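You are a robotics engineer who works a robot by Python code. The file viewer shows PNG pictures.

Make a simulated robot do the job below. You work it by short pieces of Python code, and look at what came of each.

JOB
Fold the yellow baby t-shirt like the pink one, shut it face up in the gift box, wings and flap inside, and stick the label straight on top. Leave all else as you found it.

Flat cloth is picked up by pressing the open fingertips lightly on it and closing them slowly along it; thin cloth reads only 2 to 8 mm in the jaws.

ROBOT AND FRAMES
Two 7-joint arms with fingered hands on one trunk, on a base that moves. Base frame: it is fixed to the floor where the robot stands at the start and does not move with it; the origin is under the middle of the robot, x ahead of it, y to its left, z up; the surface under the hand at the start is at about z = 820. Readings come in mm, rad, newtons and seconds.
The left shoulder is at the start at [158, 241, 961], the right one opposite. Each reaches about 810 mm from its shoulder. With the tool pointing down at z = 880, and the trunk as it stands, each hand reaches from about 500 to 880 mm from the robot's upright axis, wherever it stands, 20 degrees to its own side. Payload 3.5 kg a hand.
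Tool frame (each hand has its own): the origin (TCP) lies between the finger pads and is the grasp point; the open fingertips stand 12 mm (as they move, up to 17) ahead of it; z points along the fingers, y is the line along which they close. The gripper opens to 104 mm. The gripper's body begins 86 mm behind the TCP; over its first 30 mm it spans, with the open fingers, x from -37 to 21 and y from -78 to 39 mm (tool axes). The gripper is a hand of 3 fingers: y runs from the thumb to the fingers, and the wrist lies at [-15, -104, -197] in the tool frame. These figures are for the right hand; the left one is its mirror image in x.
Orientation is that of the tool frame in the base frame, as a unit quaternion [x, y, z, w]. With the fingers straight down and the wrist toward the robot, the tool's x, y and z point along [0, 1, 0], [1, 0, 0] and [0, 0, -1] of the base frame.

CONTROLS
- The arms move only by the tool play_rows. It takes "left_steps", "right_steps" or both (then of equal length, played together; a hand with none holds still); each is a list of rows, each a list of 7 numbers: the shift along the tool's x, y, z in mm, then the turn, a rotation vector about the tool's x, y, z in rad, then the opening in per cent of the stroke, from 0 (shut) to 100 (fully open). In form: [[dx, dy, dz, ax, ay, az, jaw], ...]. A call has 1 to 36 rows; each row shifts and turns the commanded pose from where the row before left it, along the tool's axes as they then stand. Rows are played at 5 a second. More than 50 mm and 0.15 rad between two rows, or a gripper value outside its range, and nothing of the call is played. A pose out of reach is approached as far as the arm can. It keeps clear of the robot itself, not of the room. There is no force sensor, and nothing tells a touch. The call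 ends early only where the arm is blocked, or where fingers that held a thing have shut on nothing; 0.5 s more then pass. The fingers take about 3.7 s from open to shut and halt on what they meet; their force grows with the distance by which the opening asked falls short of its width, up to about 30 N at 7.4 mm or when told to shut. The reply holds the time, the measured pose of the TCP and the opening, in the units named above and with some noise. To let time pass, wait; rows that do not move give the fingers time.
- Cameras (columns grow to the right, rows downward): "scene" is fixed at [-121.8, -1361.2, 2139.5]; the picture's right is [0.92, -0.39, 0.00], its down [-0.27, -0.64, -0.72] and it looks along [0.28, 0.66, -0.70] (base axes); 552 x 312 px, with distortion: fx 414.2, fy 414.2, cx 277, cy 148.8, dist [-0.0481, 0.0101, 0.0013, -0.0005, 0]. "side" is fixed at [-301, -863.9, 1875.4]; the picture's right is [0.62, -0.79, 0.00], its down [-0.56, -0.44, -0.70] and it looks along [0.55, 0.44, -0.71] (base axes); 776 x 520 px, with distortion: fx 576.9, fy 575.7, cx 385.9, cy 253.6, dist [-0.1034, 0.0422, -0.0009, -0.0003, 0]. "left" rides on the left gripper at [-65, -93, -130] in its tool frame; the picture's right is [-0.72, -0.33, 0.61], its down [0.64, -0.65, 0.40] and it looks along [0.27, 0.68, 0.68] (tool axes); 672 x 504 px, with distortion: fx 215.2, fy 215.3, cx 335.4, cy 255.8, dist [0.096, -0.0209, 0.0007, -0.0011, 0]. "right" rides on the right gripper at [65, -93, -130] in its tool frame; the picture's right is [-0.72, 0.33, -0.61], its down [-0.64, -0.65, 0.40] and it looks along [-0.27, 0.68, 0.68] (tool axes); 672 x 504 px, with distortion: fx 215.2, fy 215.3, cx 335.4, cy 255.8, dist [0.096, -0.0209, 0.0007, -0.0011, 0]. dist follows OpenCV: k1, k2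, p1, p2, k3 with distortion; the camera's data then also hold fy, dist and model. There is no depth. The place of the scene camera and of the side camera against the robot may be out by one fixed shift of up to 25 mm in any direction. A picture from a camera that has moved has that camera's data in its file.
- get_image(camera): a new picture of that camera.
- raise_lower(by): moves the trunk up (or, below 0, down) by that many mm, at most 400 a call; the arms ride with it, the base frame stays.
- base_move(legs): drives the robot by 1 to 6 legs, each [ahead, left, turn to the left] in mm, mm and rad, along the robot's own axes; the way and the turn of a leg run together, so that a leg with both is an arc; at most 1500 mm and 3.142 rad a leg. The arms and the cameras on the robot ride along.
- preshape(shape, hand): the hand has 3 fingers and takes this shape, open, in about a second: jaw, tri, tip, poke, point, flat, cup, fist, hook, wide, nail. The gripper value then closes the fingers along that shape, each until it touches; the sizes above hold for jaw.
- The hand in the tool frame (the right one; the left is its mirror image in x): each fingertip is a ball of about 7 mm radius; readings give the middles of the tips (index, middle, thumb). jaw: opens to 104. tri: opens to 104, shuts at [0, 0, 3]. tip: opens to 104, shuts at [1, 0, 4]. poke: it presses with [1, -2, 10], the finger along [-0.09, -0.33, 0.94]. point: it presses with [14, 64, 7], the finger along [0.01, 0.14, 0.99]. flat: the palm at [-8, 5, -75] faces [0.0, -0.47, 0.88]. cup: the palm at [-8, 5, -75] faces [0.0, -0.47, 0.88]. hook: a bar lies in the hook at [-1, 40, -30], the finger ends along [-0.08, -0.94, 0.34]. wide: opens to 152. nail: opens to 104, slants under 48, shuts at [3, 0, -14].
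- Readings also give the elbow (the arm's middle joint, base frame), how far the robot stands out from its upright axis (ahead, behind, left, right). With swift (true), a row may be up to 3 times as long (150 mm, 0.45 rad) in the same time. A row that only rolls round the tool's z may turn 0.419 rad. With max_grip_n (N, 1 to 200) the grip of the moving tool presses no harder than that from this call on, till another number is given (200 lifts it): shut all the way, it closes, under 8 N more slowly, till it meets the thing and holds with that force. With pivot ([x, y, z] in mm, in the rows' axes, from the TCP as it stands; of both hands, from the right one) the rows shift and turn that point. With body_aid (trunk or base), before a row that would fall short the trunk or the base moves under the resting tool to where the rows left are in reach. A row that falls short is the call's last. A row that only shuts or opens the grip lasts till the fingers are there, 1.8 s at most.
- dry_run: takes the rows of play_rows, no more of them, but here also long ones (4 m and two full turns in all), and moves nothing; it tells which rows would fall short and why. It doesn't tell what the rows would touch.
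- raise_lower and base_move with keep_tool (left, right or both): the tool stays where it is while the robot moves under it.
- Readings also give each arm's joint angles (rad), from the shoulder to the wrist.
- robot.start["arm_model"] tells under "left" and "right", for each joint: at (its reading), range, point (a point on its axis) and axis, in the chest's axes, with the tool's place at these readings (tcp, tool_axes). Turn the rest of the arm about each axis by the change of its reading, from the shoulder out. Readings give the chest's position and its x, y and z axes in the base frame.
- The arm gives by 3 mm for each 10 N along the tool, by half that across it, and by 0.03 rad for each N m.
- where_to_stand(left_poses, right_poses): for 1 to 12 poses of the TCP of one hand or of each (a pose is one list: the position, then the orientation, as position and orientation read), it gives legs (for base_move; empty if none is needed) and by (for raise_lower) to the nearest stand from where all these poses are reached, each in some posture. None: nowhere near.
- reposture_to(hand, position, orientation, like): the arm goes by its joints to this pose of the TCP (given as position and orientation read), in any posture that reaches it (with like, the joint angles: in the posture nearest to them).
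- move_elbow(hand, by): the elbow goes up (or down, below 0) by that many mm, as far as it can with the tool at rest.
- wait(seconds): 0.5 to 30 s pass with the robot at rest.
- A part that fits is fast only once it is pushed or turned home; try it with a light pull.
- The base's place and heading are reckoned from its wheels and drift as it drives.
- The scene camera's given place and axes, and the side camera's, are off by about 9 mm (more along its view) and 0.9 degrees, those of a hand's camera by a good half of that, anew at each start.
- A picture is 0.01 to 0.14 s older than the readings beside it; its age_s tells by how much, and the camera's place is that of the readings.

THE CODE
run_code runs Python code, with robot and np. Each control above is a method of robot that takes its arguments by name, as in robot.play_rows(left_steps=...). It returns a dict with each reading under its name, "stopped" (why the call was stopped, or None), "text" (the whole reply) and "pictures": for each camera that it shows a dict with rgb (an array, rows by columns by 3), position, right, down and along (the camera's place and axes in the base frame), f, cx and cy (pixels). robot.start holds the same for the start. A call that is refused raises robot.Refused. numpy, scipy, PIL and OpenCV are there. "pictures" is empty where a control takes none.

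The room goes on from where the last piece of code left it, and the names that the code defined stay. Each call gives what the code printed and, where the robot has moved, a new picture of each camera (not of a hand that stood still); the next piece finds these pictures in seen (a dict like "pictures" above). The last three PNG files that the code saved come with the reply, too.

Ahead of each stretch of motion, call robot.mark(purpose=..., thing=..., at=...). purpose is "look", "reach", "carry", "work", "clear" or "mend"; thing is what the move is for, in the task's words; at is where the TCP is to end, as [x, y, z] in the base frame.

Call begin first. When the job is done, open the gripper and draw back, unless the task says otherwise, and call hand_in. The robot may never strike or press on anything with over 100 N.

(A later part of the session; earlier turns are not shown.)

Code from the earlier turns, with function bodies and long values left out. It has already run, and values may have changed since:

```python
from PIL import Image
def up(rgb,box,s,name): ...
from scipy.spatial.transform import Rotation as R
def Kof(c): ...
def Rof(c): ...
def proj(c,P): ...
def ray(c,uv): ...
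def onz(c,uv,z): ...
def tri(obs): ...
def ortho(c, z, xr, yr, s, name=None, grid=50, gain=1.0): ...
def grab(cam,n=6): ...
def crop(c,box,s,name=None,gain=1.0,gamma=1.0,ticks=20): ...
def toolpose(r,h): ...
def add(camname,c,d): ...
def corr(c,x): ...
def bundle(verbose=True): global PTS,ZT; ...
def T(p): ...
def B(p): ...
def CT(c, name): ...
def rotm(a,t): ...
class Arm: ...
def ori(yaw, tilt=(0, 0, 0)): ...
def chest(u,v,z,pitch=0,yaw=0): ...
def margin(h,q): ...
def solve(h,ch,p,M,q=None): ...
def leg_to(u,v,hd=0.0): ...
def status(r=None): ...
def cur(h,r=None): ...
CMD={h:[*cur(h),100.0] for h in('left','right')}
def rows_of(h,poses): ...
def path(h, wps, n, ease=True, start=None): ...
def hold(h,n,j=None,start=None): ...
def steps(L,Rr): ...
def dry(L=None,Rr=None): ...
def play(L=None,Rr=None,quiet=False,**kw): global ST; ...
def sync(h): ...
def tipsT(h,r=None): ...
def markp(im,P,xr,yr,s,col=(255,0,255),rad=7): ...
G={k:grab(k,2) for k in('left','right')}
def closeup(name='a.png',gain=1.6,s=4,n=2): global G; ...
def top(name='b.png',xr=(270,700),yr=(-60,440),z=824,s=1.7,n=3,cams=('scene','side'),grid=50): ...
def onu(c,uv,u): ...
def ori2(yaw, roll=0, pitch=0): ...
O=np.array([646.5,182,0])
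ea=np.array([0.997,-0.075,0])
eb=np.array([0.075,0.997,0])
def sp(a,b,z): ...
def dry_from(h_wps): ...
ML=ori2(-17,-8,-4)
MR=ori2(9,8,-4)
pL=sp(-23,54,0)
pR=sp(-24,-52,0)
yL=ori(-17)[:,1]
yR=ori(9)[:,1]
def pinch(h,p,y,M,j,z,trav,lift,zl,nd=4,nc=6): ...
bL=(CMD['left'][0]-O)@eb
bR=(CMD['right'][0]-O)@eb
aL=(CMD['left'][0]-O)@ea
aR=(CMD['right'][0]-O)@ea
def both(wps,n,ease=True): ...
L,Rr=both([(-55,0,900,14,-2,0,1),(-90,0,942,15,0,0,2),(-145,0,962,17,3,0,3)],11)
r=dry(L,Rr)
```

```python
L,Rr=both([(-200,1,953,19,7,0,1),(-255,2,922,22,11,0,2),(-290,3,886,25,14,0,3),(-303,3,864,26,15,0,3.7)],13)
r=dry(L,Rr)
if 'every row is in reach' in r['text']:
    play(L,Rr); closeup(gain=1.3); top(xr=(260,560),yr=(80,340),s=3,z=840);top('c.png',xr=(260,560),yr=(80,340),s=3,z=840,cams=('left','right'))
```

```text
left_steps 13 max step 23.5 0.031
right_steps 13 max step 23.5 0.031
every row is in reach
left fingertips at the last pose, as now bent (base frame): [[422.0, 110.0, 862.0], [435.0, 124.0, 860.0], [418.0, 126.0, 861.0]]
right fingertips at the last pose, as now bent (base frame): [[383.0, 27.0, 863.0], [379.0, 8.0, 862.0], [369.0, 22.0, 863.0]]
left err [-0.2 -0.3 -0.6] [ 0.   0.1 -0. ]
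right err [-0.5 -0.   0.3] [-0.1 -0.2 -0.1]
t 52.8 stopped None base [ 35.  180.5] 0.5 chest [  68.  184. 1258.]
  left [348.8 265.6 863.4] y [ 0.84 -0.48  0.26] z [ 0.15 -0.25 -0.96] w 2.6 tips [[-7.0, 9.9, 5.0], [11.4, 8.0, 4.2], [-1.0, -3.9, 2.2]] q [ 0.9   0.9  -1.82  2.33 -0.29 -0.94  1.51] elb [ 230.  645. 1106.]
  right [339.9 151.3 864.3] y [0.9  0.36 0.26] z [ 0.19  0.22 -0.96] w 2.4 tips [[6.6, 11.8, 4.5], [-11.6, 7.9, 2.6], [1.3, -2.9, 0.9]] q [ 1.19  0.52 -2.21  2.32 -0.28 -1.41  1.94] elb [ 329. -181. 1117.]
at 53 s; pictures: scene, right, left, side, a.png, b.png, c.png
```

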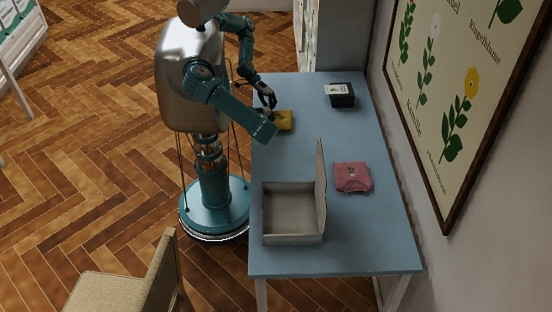

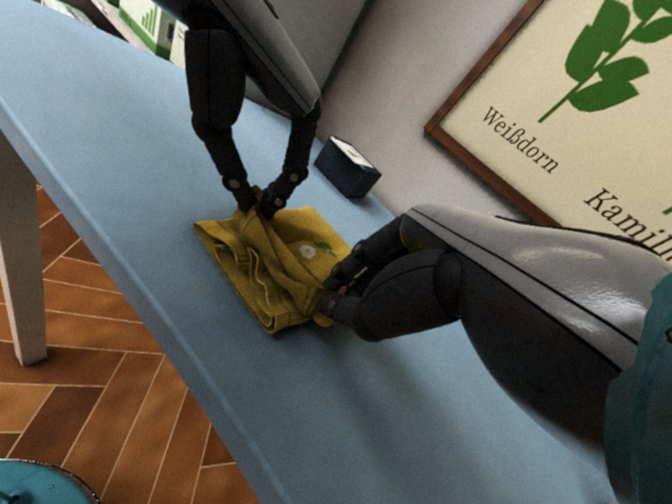

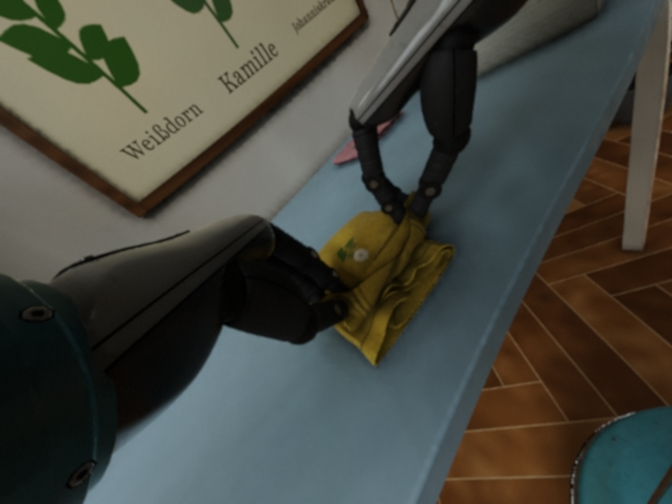

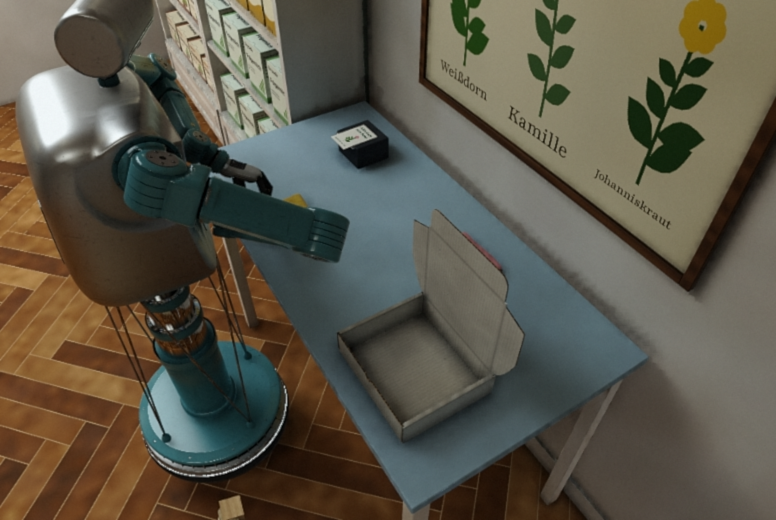

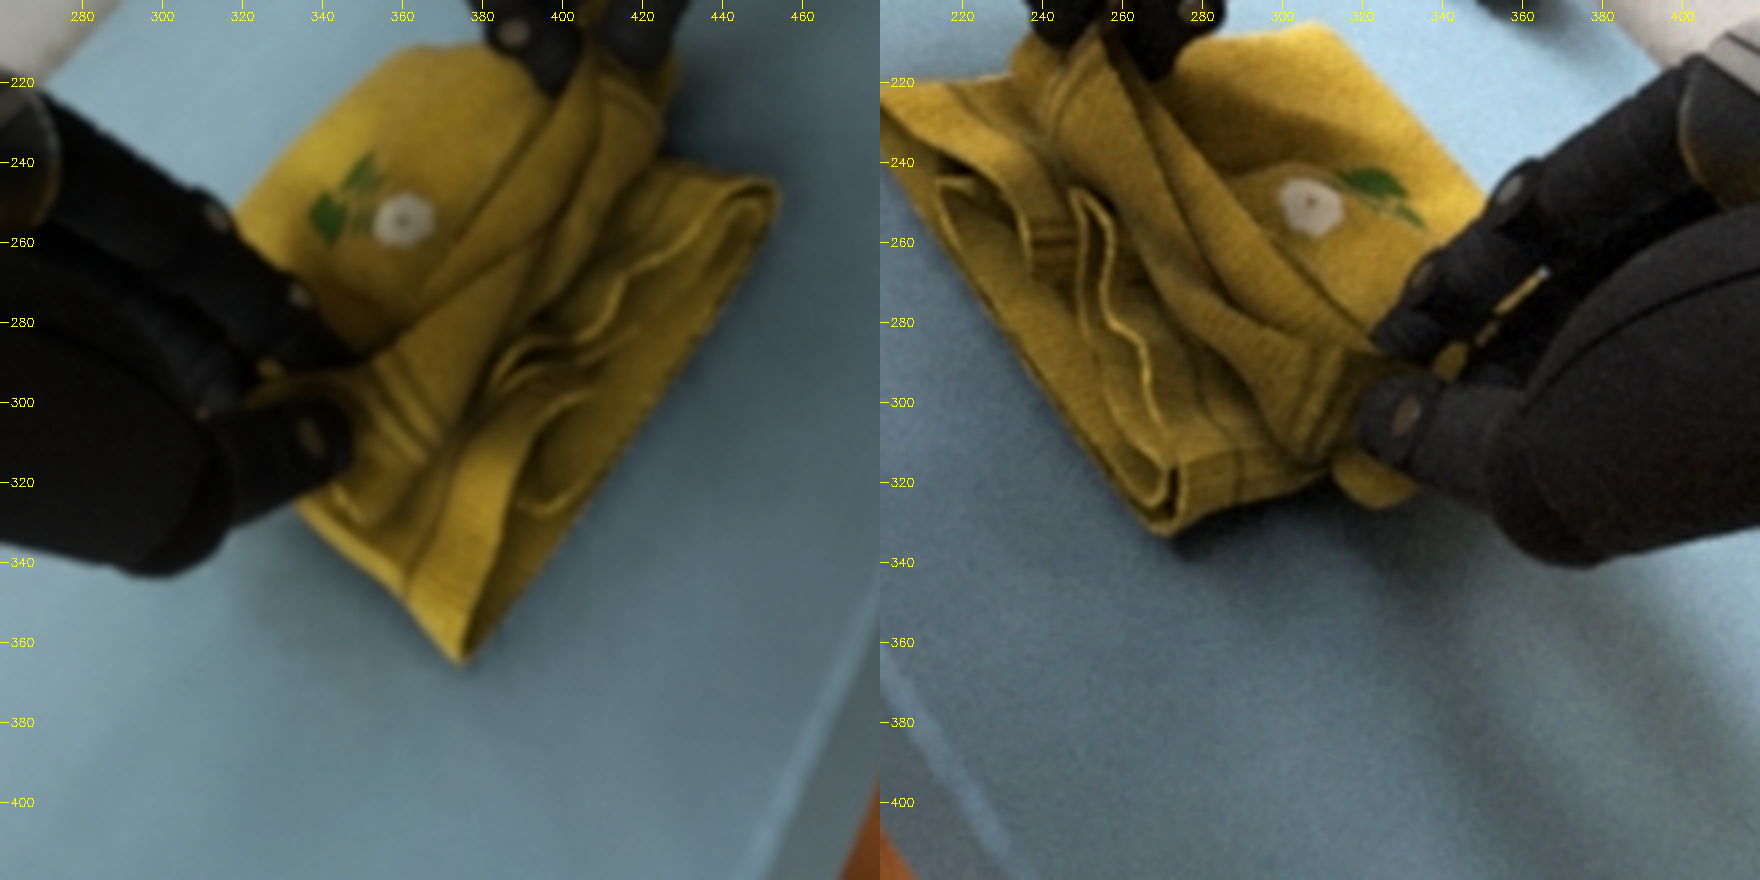

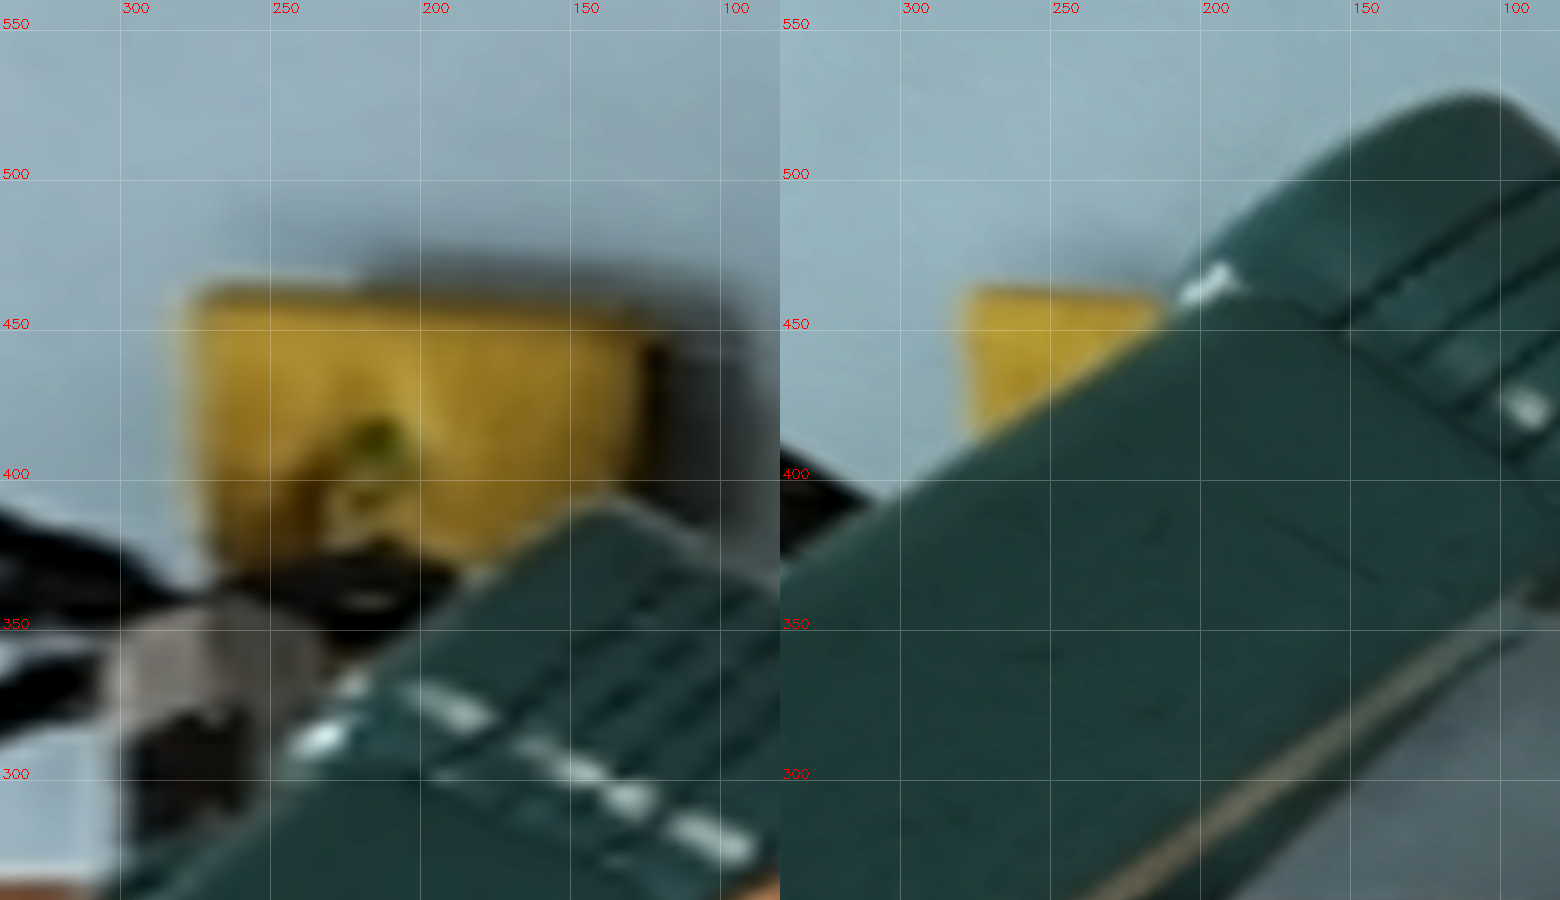

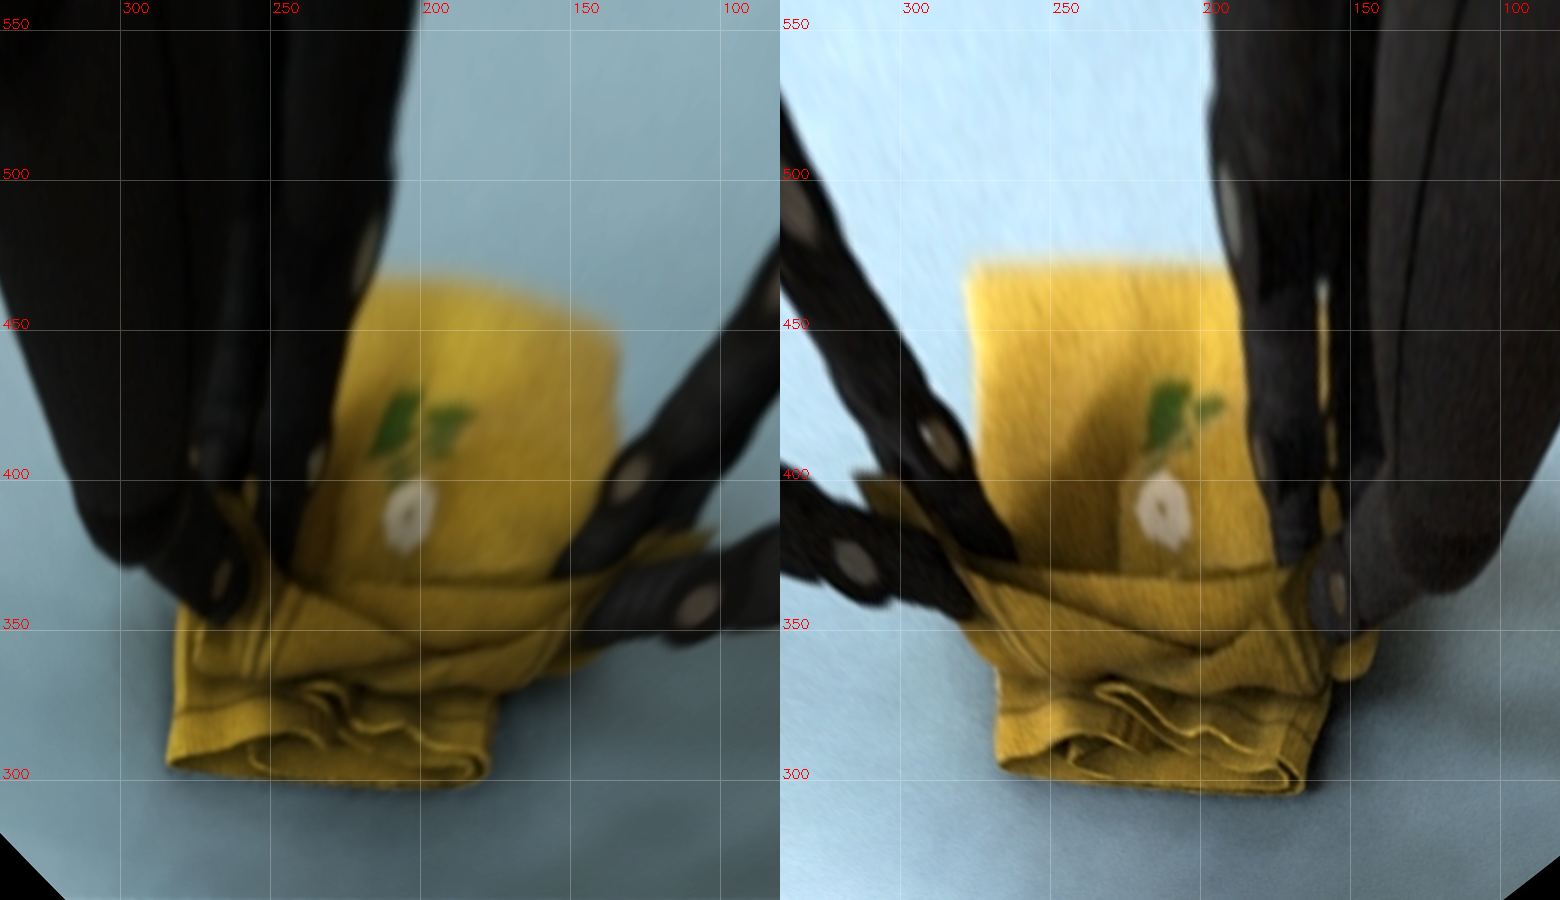

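```python
status()
G={k:grab(k,4) for k in('left','right')}
cl,cr=CT(G['left'],'left'),CT(G['right'],'right')
for n,a,b in [('hemL',(375,365),(194,222)),('hemR',(453,246),(272,333)),('flower',(360,254),(307,251))]:
    print(n,tri([(cl,a),(cr,b)]))
a=crop(G['left'],(300,170,480,380),5,gain=1.8); b=crop(G['right'],(180,160,360,370),5,gain=1.5)
Image.fromarray(np.hstack([a,b])).save('a.png')
```

```text
t 52.8 stopped None base [ 35.  180.5] 0.5 chest [  68.  184. 1258.]
  left [348.8 265.6 863.4] y [ 0.84 -0.48  0.26] z [ 0.15 -0.25 -0.96] w 2.6 tips [[-7.0, 9.9, 5.0], [11.4, 8.0, 4.2], [-1.0, -3.9, 2.2]] q [ 0.9   0.9  -1.82  2.33 -0.29 -0.94  1.51] elb [ 230.  645. 1106.]
  right [339.9 151.3 864.3] y [0.9  0.36 0.26] z [ 0.19  0.22 -0.96] w 2.4 tips [[6.6, 11.8, 4.5], [-11.6, 7.9, 2.6], [1.3, -2.9, 0.9]] q [ 1.19  0.52 -2.21  2.32 -0.28 -1.41  1.94] elb [ 329. -181. 1117.]
hemL (array([318.7, 283.6, 821.5]), array([0.8, 0.8]))
hemR (array([309.8, 167. , 824.9]), array([1.2, 1.2]))
flower (array([377.6, 208.2, 848.4]), array([0.3, 0.3]))
at 53 s; pictures: a.png
```

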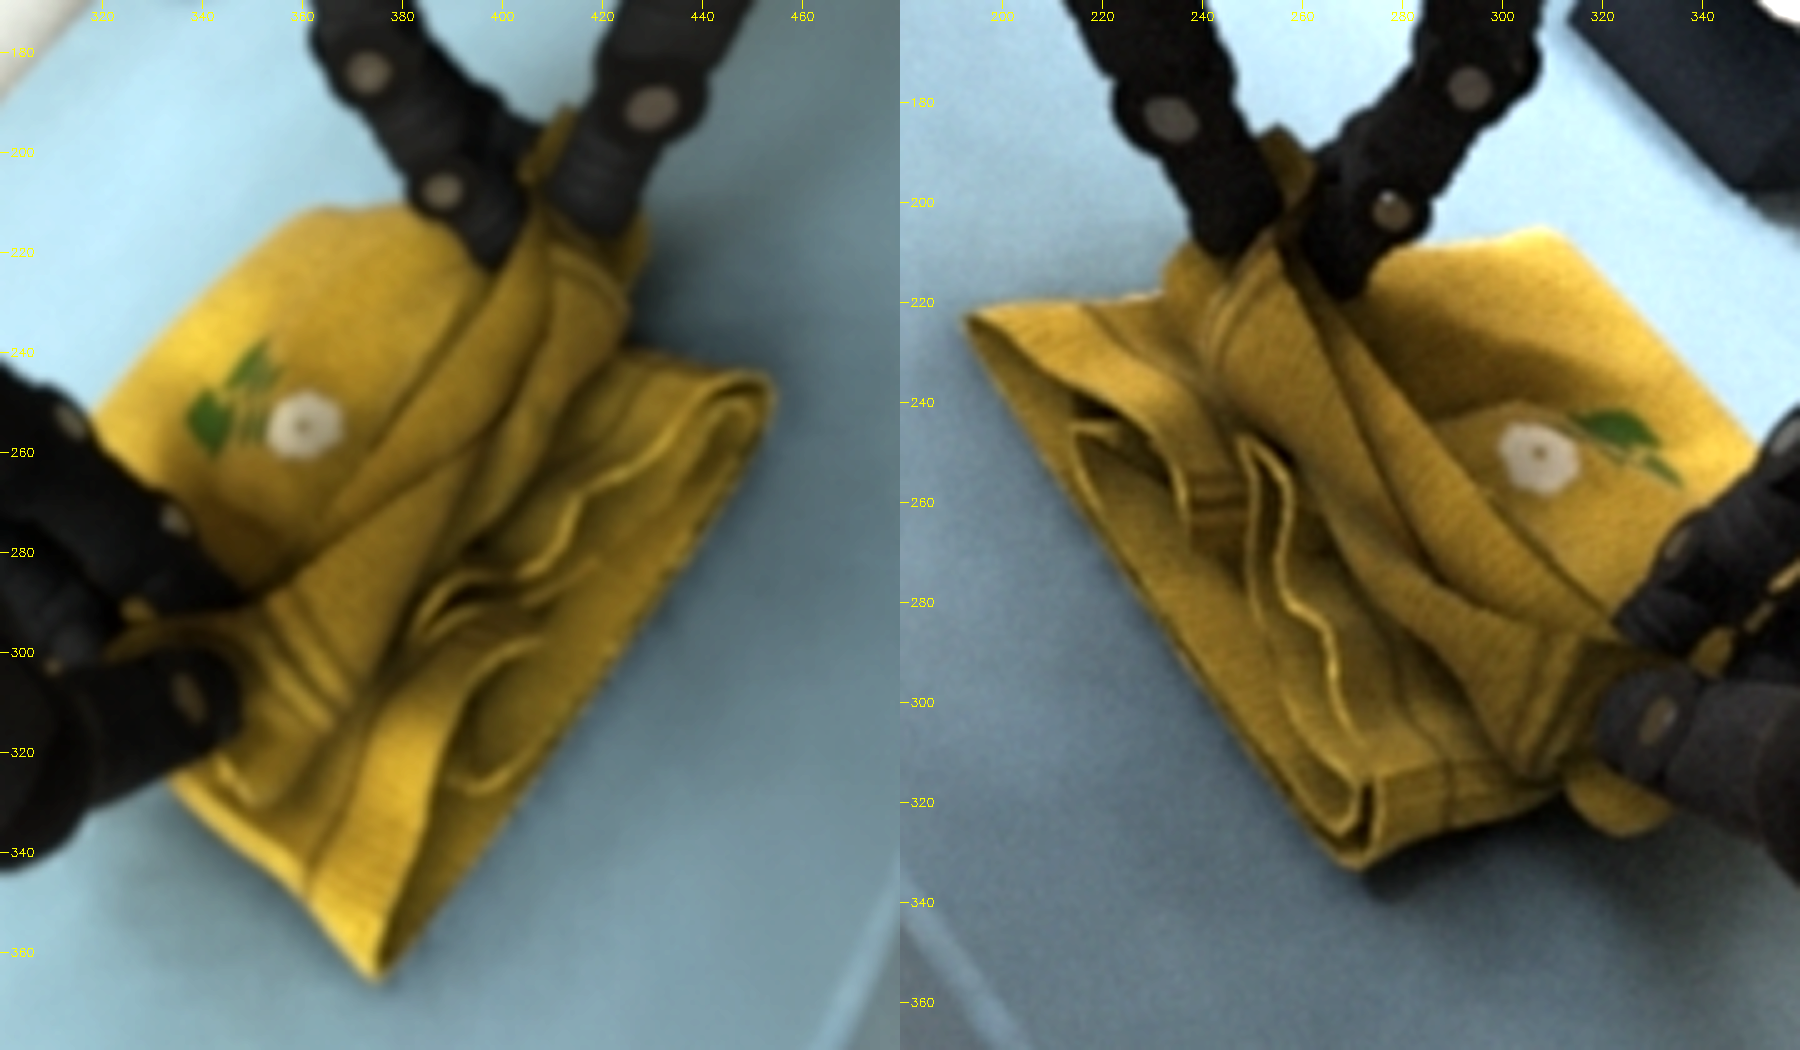

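```python
wps=[(-300,3,866,27,11,18,2),(-312,3,864,34,4,18,4),(-350,3,862,50,-4,18,9),(-352,3,885,52,-4,22,11),(-320,3,925,45,-4,30,14)]
L,Rr=both(wps,14,ease=False)
r=dry(L,Rr)
if 'every row is in reach' in r['text']:
    robot.mark(purpose='clear',thing='collar of the yellow t-shirt',at=B(L[-1][0]).round().tolist())
    play(L,Rr); top(xr=(250,550),yr=(80,340),s=3,z=840);top('c.png',xr=(250,550),yr=(80,340),s=3,z=845,cams=('left','right'))
```

```text
left_steps 14 max step 21.4 0.086
right_steps 14 max step 21.4 0.086
right hand would fall short: row 7, 8, 10, 11, 12 (row 7: the arm would meet the robot's body; short by 9.0 mm and 0.07 rad; the last pose is in reach with the trunk moved by 50.0 mm; with body_aid the robot looks for a place from which the rows are in reach)
left fingertips at the last pose, as now bent (base frame): [[401.0, 119.0, 919.0], [418.0, 128.0, 918.0], [403.0, 134.0, 924.0]]
right fingertips at the last pose, as now bent (base frame): [[363.0, 38.0, 921.0], [366.0, 18.0, 920.0], [352.0, 28.0, 925.0]]
at 53 s; pictures: scene, side
```

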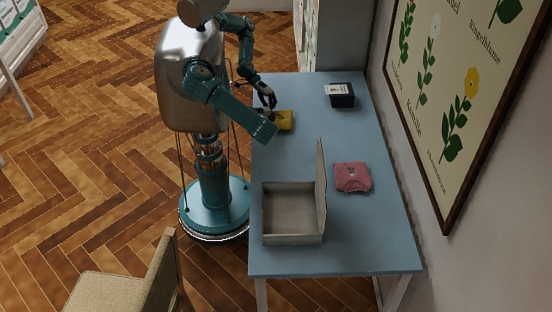

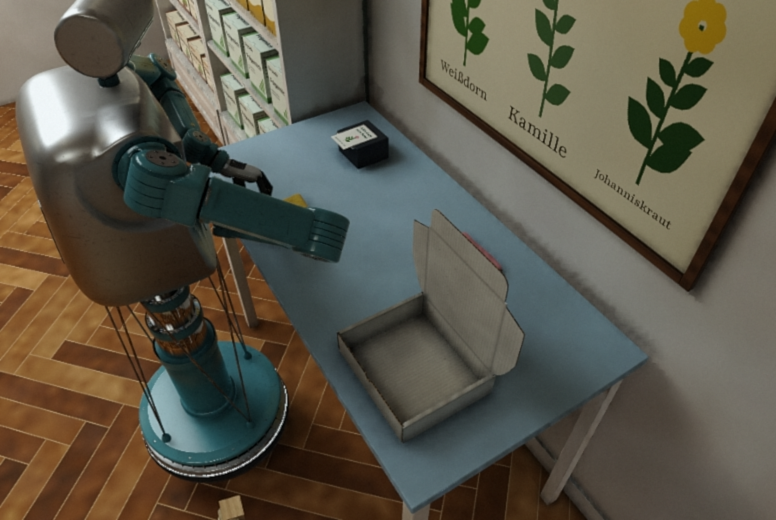

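```python
wps=[(-300,3,866,26,6,18,2),(-312,3,865,28,-6,18,4),(-350,3,865,32,-24,18,9),(-352,3,888,32,-26,22,11),(-320,3,925,30,-20,30,14)]
L,Rr=both(wps,14,ease=False)
r=dry(L,Rr)
if 'every row is in reach' in r['text']:
    robot.mark(purpose='clear',thing='collar of the yellow t-shirt',at=B(L[-1][0]).round().tolist())
    play(L,Rr); top(xr=(250,550),yr=(80,340),s=3,z=840);top('c.png',xr=(250,550),yr=(80,340),s=3,z=845,cams=('left','right'))
```

```text
left_steps 14 max step 20.5 0.106
right_steps 14 max step 20.5 0.106
every row is in reach
left fingertips at the last pose, as now bent (base frame): [[403.0, 120.0, 917.0], [418.0, 133.0, 916.0], [402.0, 133.0, 925.0]]
right fingertips at the last pose, as now bent (base frame): [[364.0, 35.0, 918.0], [362.0, 16.0, 918.0], [353.0, 29.0, 925.0]]
left err [ 0.3  0.2 -0.5] [ 0.2 -0.  -0.1]
right err [-0.4  0.1  0.1] [ 0.1 -0.1  0.3]
t 56.1 stopped None base [ 35.  180.6] 0.5 chest [  69.  184. 1258.]
  left [332.4 267.4 924.5] y [ 0.78 -0.53 -0.34] z [-0.36  0.08 -0.93] w 31.9 tips [[-6.0, 23.3, 3.1], [10.9, 22.5, 4.3], [0.3, -23.9, 3.0]] q [ 1.42  0.68 -1.78  2.3   0.97 -1.2   1.18] elb [ 327.  596. 1189.]
  right [323.  152.7 925.1] y [ 0.84  0.42 -0.34] z [-0.36 -0.02 -0.93] w 31.0 tips [[6.5, 23.0, 4.3], [-11.3, 22.9, 4.2], [-0.5, -22.4, 3.3]] q [ 1.59  0.45 -1.96  2.28  0.93 -1.17  1.62] elb [ 374. -160. 1225.]
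at 56 s; pictures: scene, right, left, side, b.png, c.png
```

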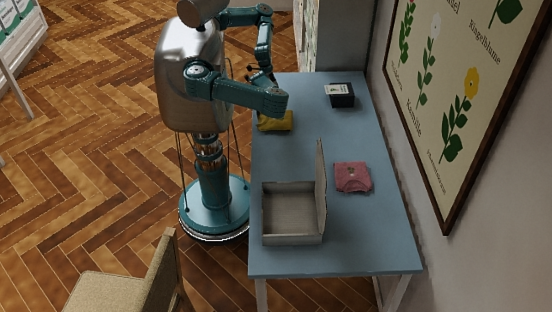

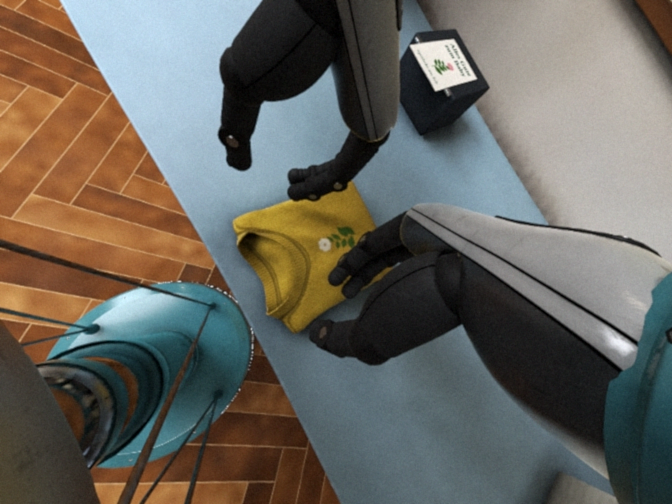

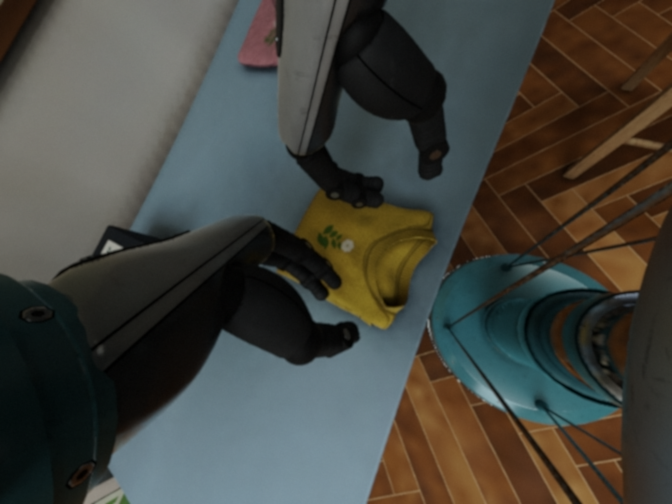

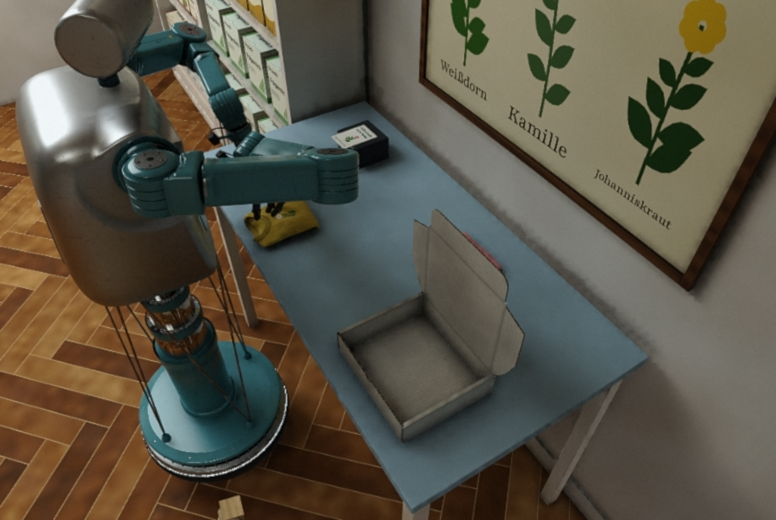

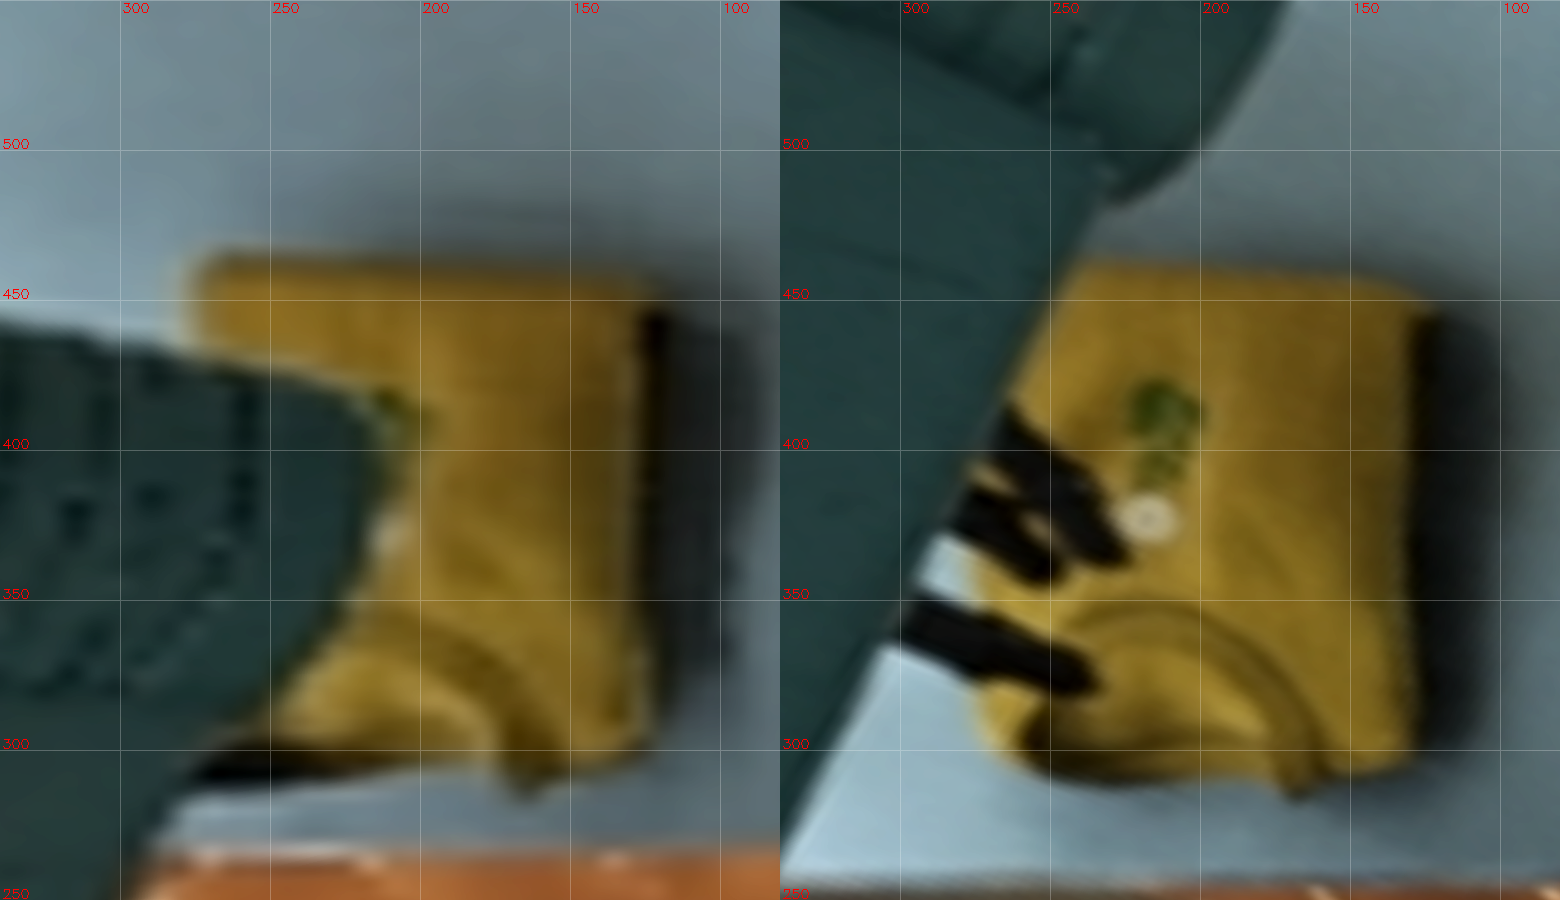

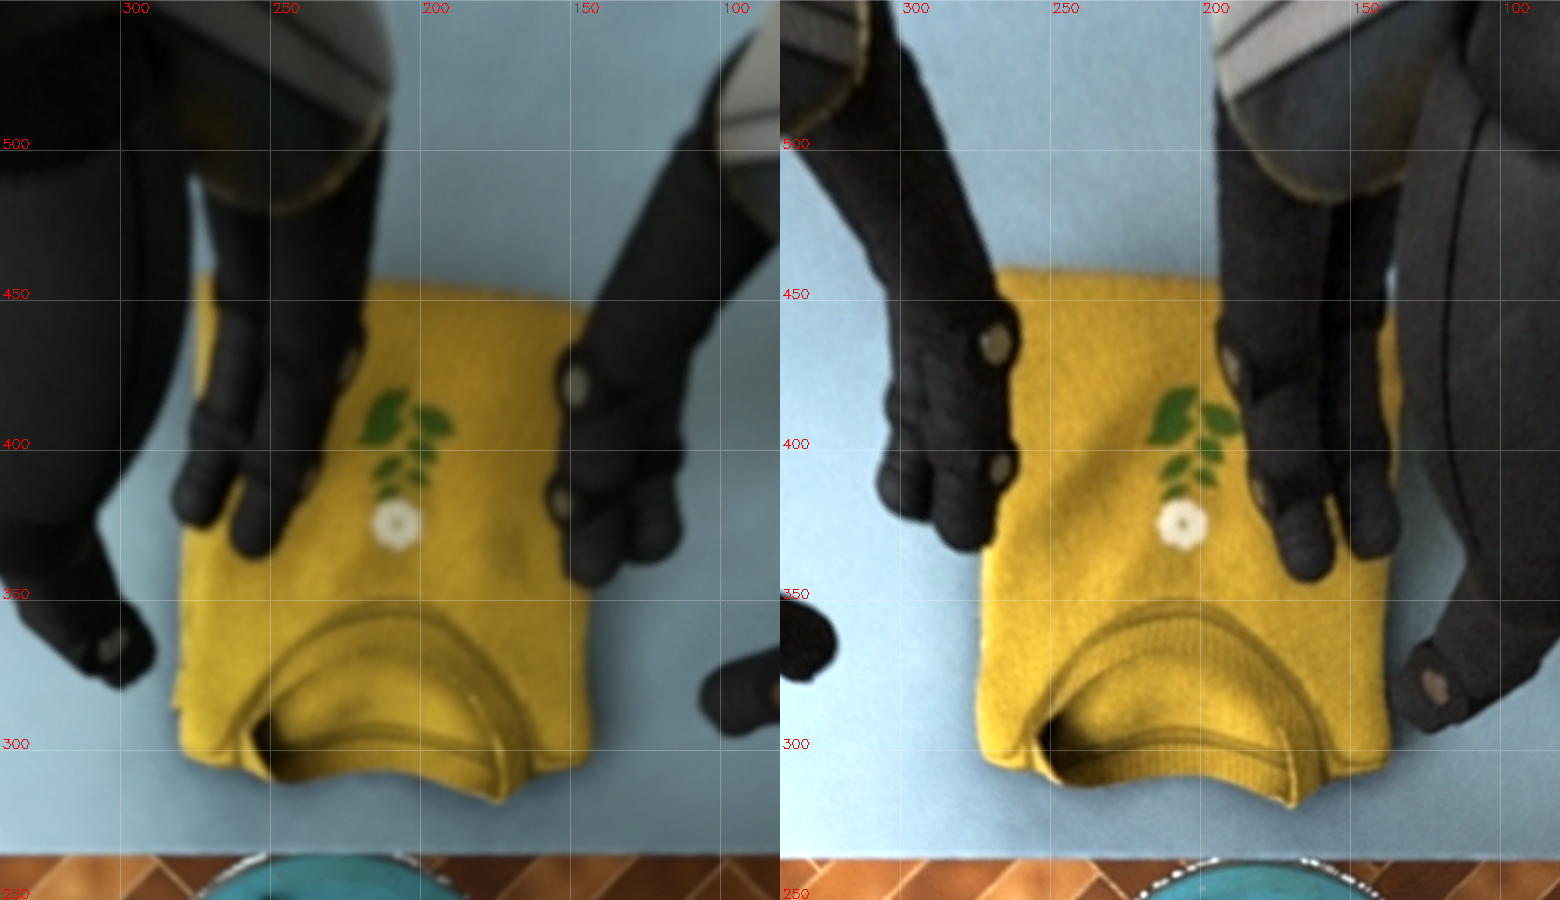

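```python
cl=CT(G['left'],'left')
print('chair foot',onz(cl,(569,177),0).round(0),'other',onz(cl,(625,90),0).round(0))
print('flower',tri([(cl,(347,245)),(CT(G['right'],'right'),(324,244))]))
ortho(cl,0,(-500,300),(-900,0),1.0,'a.png',grid=100,gain=2)
ea=np.array([0.998,-0.065,0]); eb=np.array([0.065,0.998,0]); O=np.array([460,202,0.])
def pairM(yw,roll,pit,hd=-3.7):
    # both hands, pitched about their common axis; pit>0: fingers point forward
    Rp=R.from_euler('z',hd,degrees=True).as_matrix()@R.from_euler('y',-pit,degrees=True).as_matrix()
    return Rp@ori2(-yw,-roll),Rp@ori2(yw,roll)
ML,MR=pairM(15,8,-18)
tipsm=lambda h,w:np.array([[6*(1 if h=='right' else -1),w/2+7.4,4],[-11*(1 if h=='right' else -1),w/2+7.4,4],[0,-w/2-8,3]])
for w,a,z in((44,-17,840),(8,-25,834)):
    print(w,(sp(a,52,z)+tipsm('left',w)@ML.T).round(1).tolist())
```

```text
chair foot [ -24. -472.    0.] other [ -88. -857.    0.]
flower (array([377. , 206.7, 840.8]), array([0.1, 0.1]))
44 [[469.9, 239.6, 828.8], [474.4, 255.6, 825.2], [418.4, 264.2, 846.2]]
8 [[445.7, 245.8, 828.1], [450.2, 261.8, 824.5], [426.6, 259.0, 834.8]]
at 56 s; pictures: a.png
```

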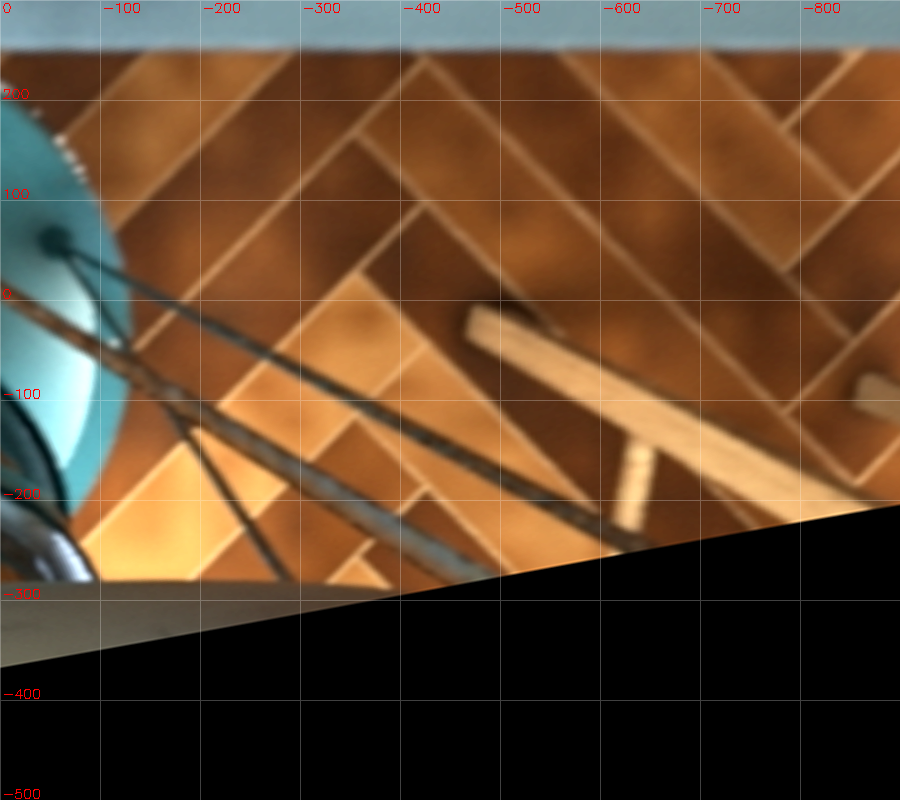

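```python
def pair(wps,n,ease=True,b=49):
    # wps: (a,db,z,yw,roll,pit,jaw,t)
    out=[]
    for i,h in enumerate(('left','right')):
        out.append(path(h,[(sp(a,db+(b if i==0 else -b),z),pairM(yw,ro,pit,HD)[i],j,t) for a,db,z,yw,ro,pit,j,t in wps],n,ease))
    return out
HD=-3.7
L,Rr=pair([(-50,0,905,19,8,-18,42,1),(-17,0,865,15,8,-18,42,2),(-16,0,848,15,8,-18,42,2.6),(-16,0,840.5,15,8,-18,42,3.2)],11)
r=dry(L,Rr)
if 'every row is in reach' in r['text']:
    robot.mark(purpose='reach',thing='fold of the yellow t-shirt',at=B(L[-1][0]).round().tolist())
    play(L,Rr); closeup(gain=1.3); print(tipsT('left').round(1),tipsT('right').round(1))
```

```text
left_steps 11 max step 24.7 0.072
right_steps 11 max step 25.0 0.07
every row is in reach
left fingertips at the last pose, as now bent (base frame): [[519.0, 57.0, 830.0], [529.0, 70.0, 827.0], [490.0, 90.0, 844.0]]
right fingertips at the last pose, as now bent (base frame): [[488.0, -10.0, 831.0], [485.0, -26.0, 828.0], [444.0, -9.0, 845.0]]
left err [ 0.7 -0.   0.9] [ 0.3  0.  -0.3]
right err [0.1 0.3 1.4] [ 0.3 -0.3  0. ]
t 58.7 stopped None base [ 35.1 180.5] 0.5 chest [  68.  184. 1258.]
  left [447.9 251.9 841.4] y [ 0.9  -0.32 -0.3 ] z [-0.35 -0.11 -0.93] w 43.2 tips [[-6.0, 29.1, 3.7], [11.0, 27.6, 3.1], [0.2, -29.9, 3.3]] q [ 1.27  0.57 -1.76  1.78  0.92 -0.93  1.16] elb [ 331.  565. 1148.]
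  right [440.9 154.4 841.9] y [ 0.93  0.2  -0.29] z [-0.33  0.16 -0.93] w 42.7 tips [[6.1, 29.3, 4.0], [-10.9, 27.5, 3.8], [-0.4, -30.6, 2.4]] q [ 1.41  0.45 -1.97  1.81  0.83 -0.9   1.59] elb [ 364. -160. 1176.]
[[471.2 236.6 830.5]
 [474.5 253.1 828. ]
 [419.9 261.4 847.3]] [[466.2 166.9 830.9]
 [466.9 150.  828. ]
 [411.6 148.3 848.5]]
at 59 s; pictures: scene, right, left, side, a.png
```

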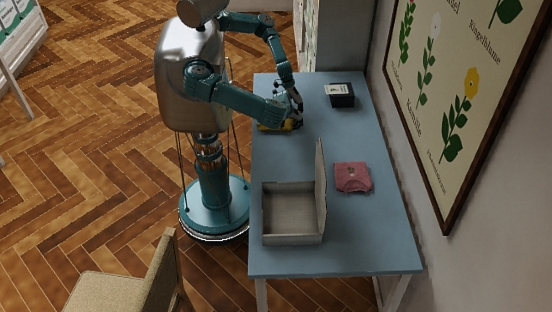

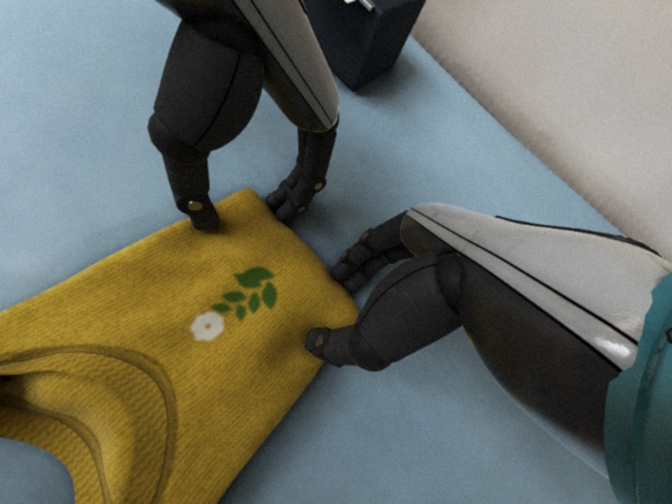

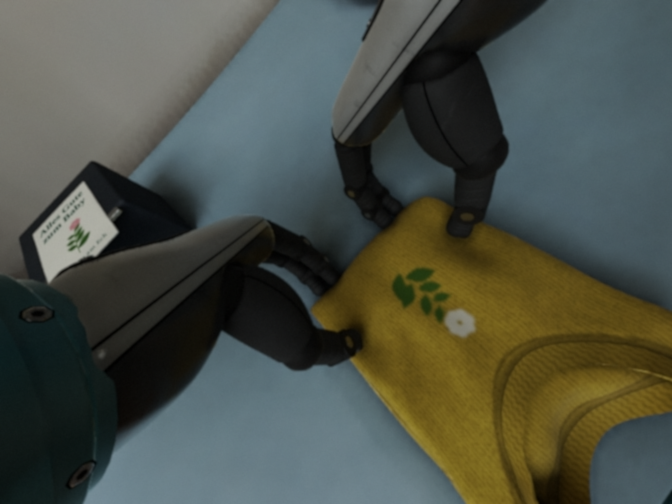

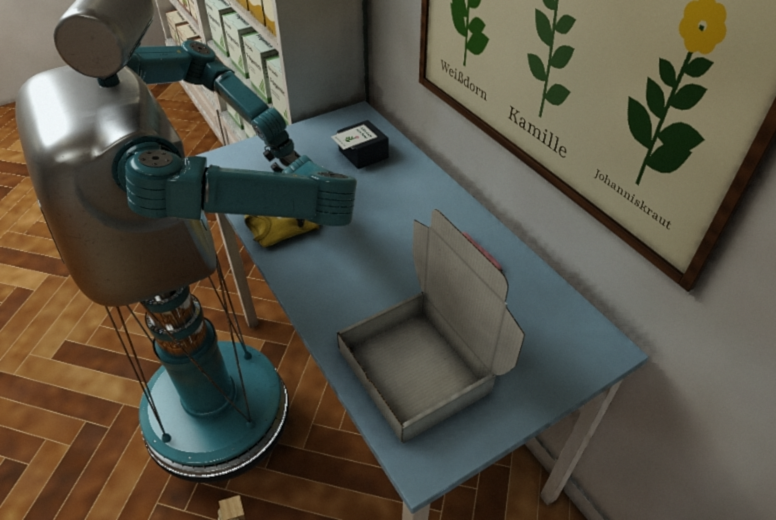

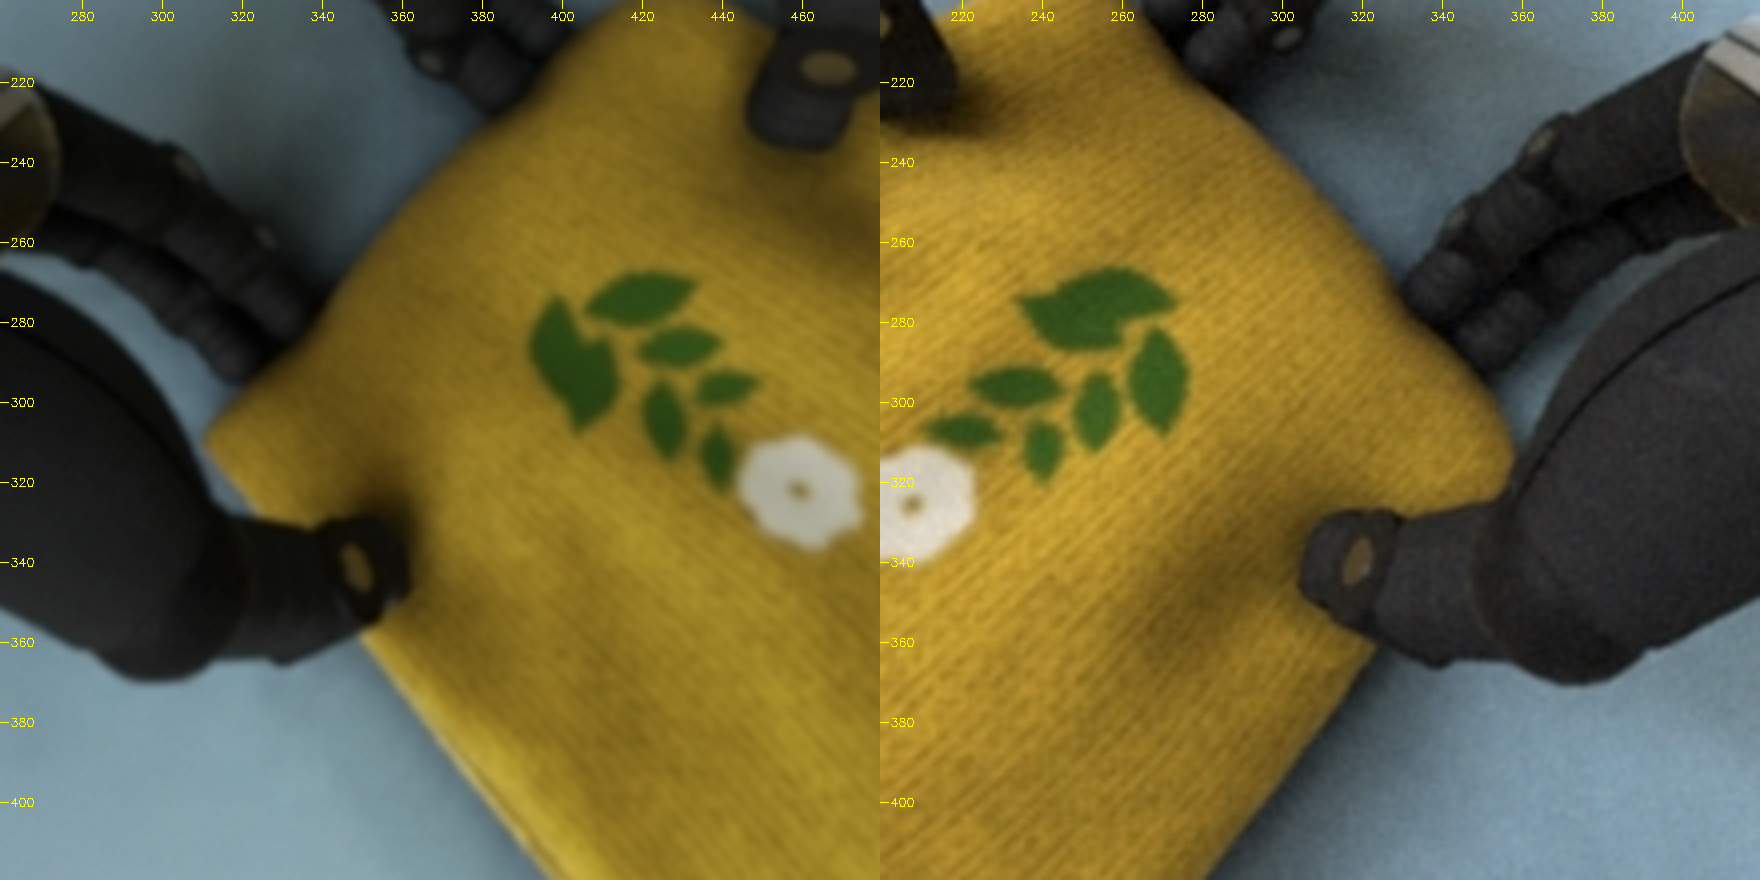

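```python
L,Rr=pair([(-17,0,835.5,15,8,-8,42,2),(-20,0,835,15,8,-9,38,3),(-29,0,833.3,15,8,-15,8,9),(-30,0,833,15,8,-16,0,10),(-30,0,833,15,8,-16,0,12),(-35,0,865,15,8,-12,0,16)],16,ease=False)
robot.mark(purpose='carry',thing='folded yellow t-shirt',at=B([485,-315,850]).round().tolist())
play(L,Rr); closeup(gain=1.3)
```

```text
left err [-0.1  0.1 -0.8] [ 0.1 -0.1 -0. ]
right err [-0.1 -0.4  0.5] [ 0.1 -0.2  0.1]
t 62.6 stopped None base [ 35.  180.6] 0.5 chest [  68.  184. 1258.]
  left [428.1 253.3 864.2] y [ 0.93 -0.32 -0.2 ] z [-0.25 -0.12 -0.96] w 6.0 tips [[-6.0, 11.2, 4.1], [10.1, 9.0, 3.5], [-2.7, -9.1, 2.8]] q [ 1.26  0.64 -1.75  1.99  0.71 -1.01  1.32] elb [ 320.  584. 1150.]
  right [421.8 154.9 865.5] y [ 0.96  0.2  -0.2 ] z [-0.23  0.15 -0.96] w 6.0 tips [[6.4, 11.4, 3.9], [-10.6, 10.8, 3.5], [0.7, -8.0, 2.1]] q [ 1.42  0.48 -1.96  1.99  0.65 -1.05  1.73] elb [ 361. -169. 1178.]
at 63 s; pictures: scene, right, left, side, a.png
```

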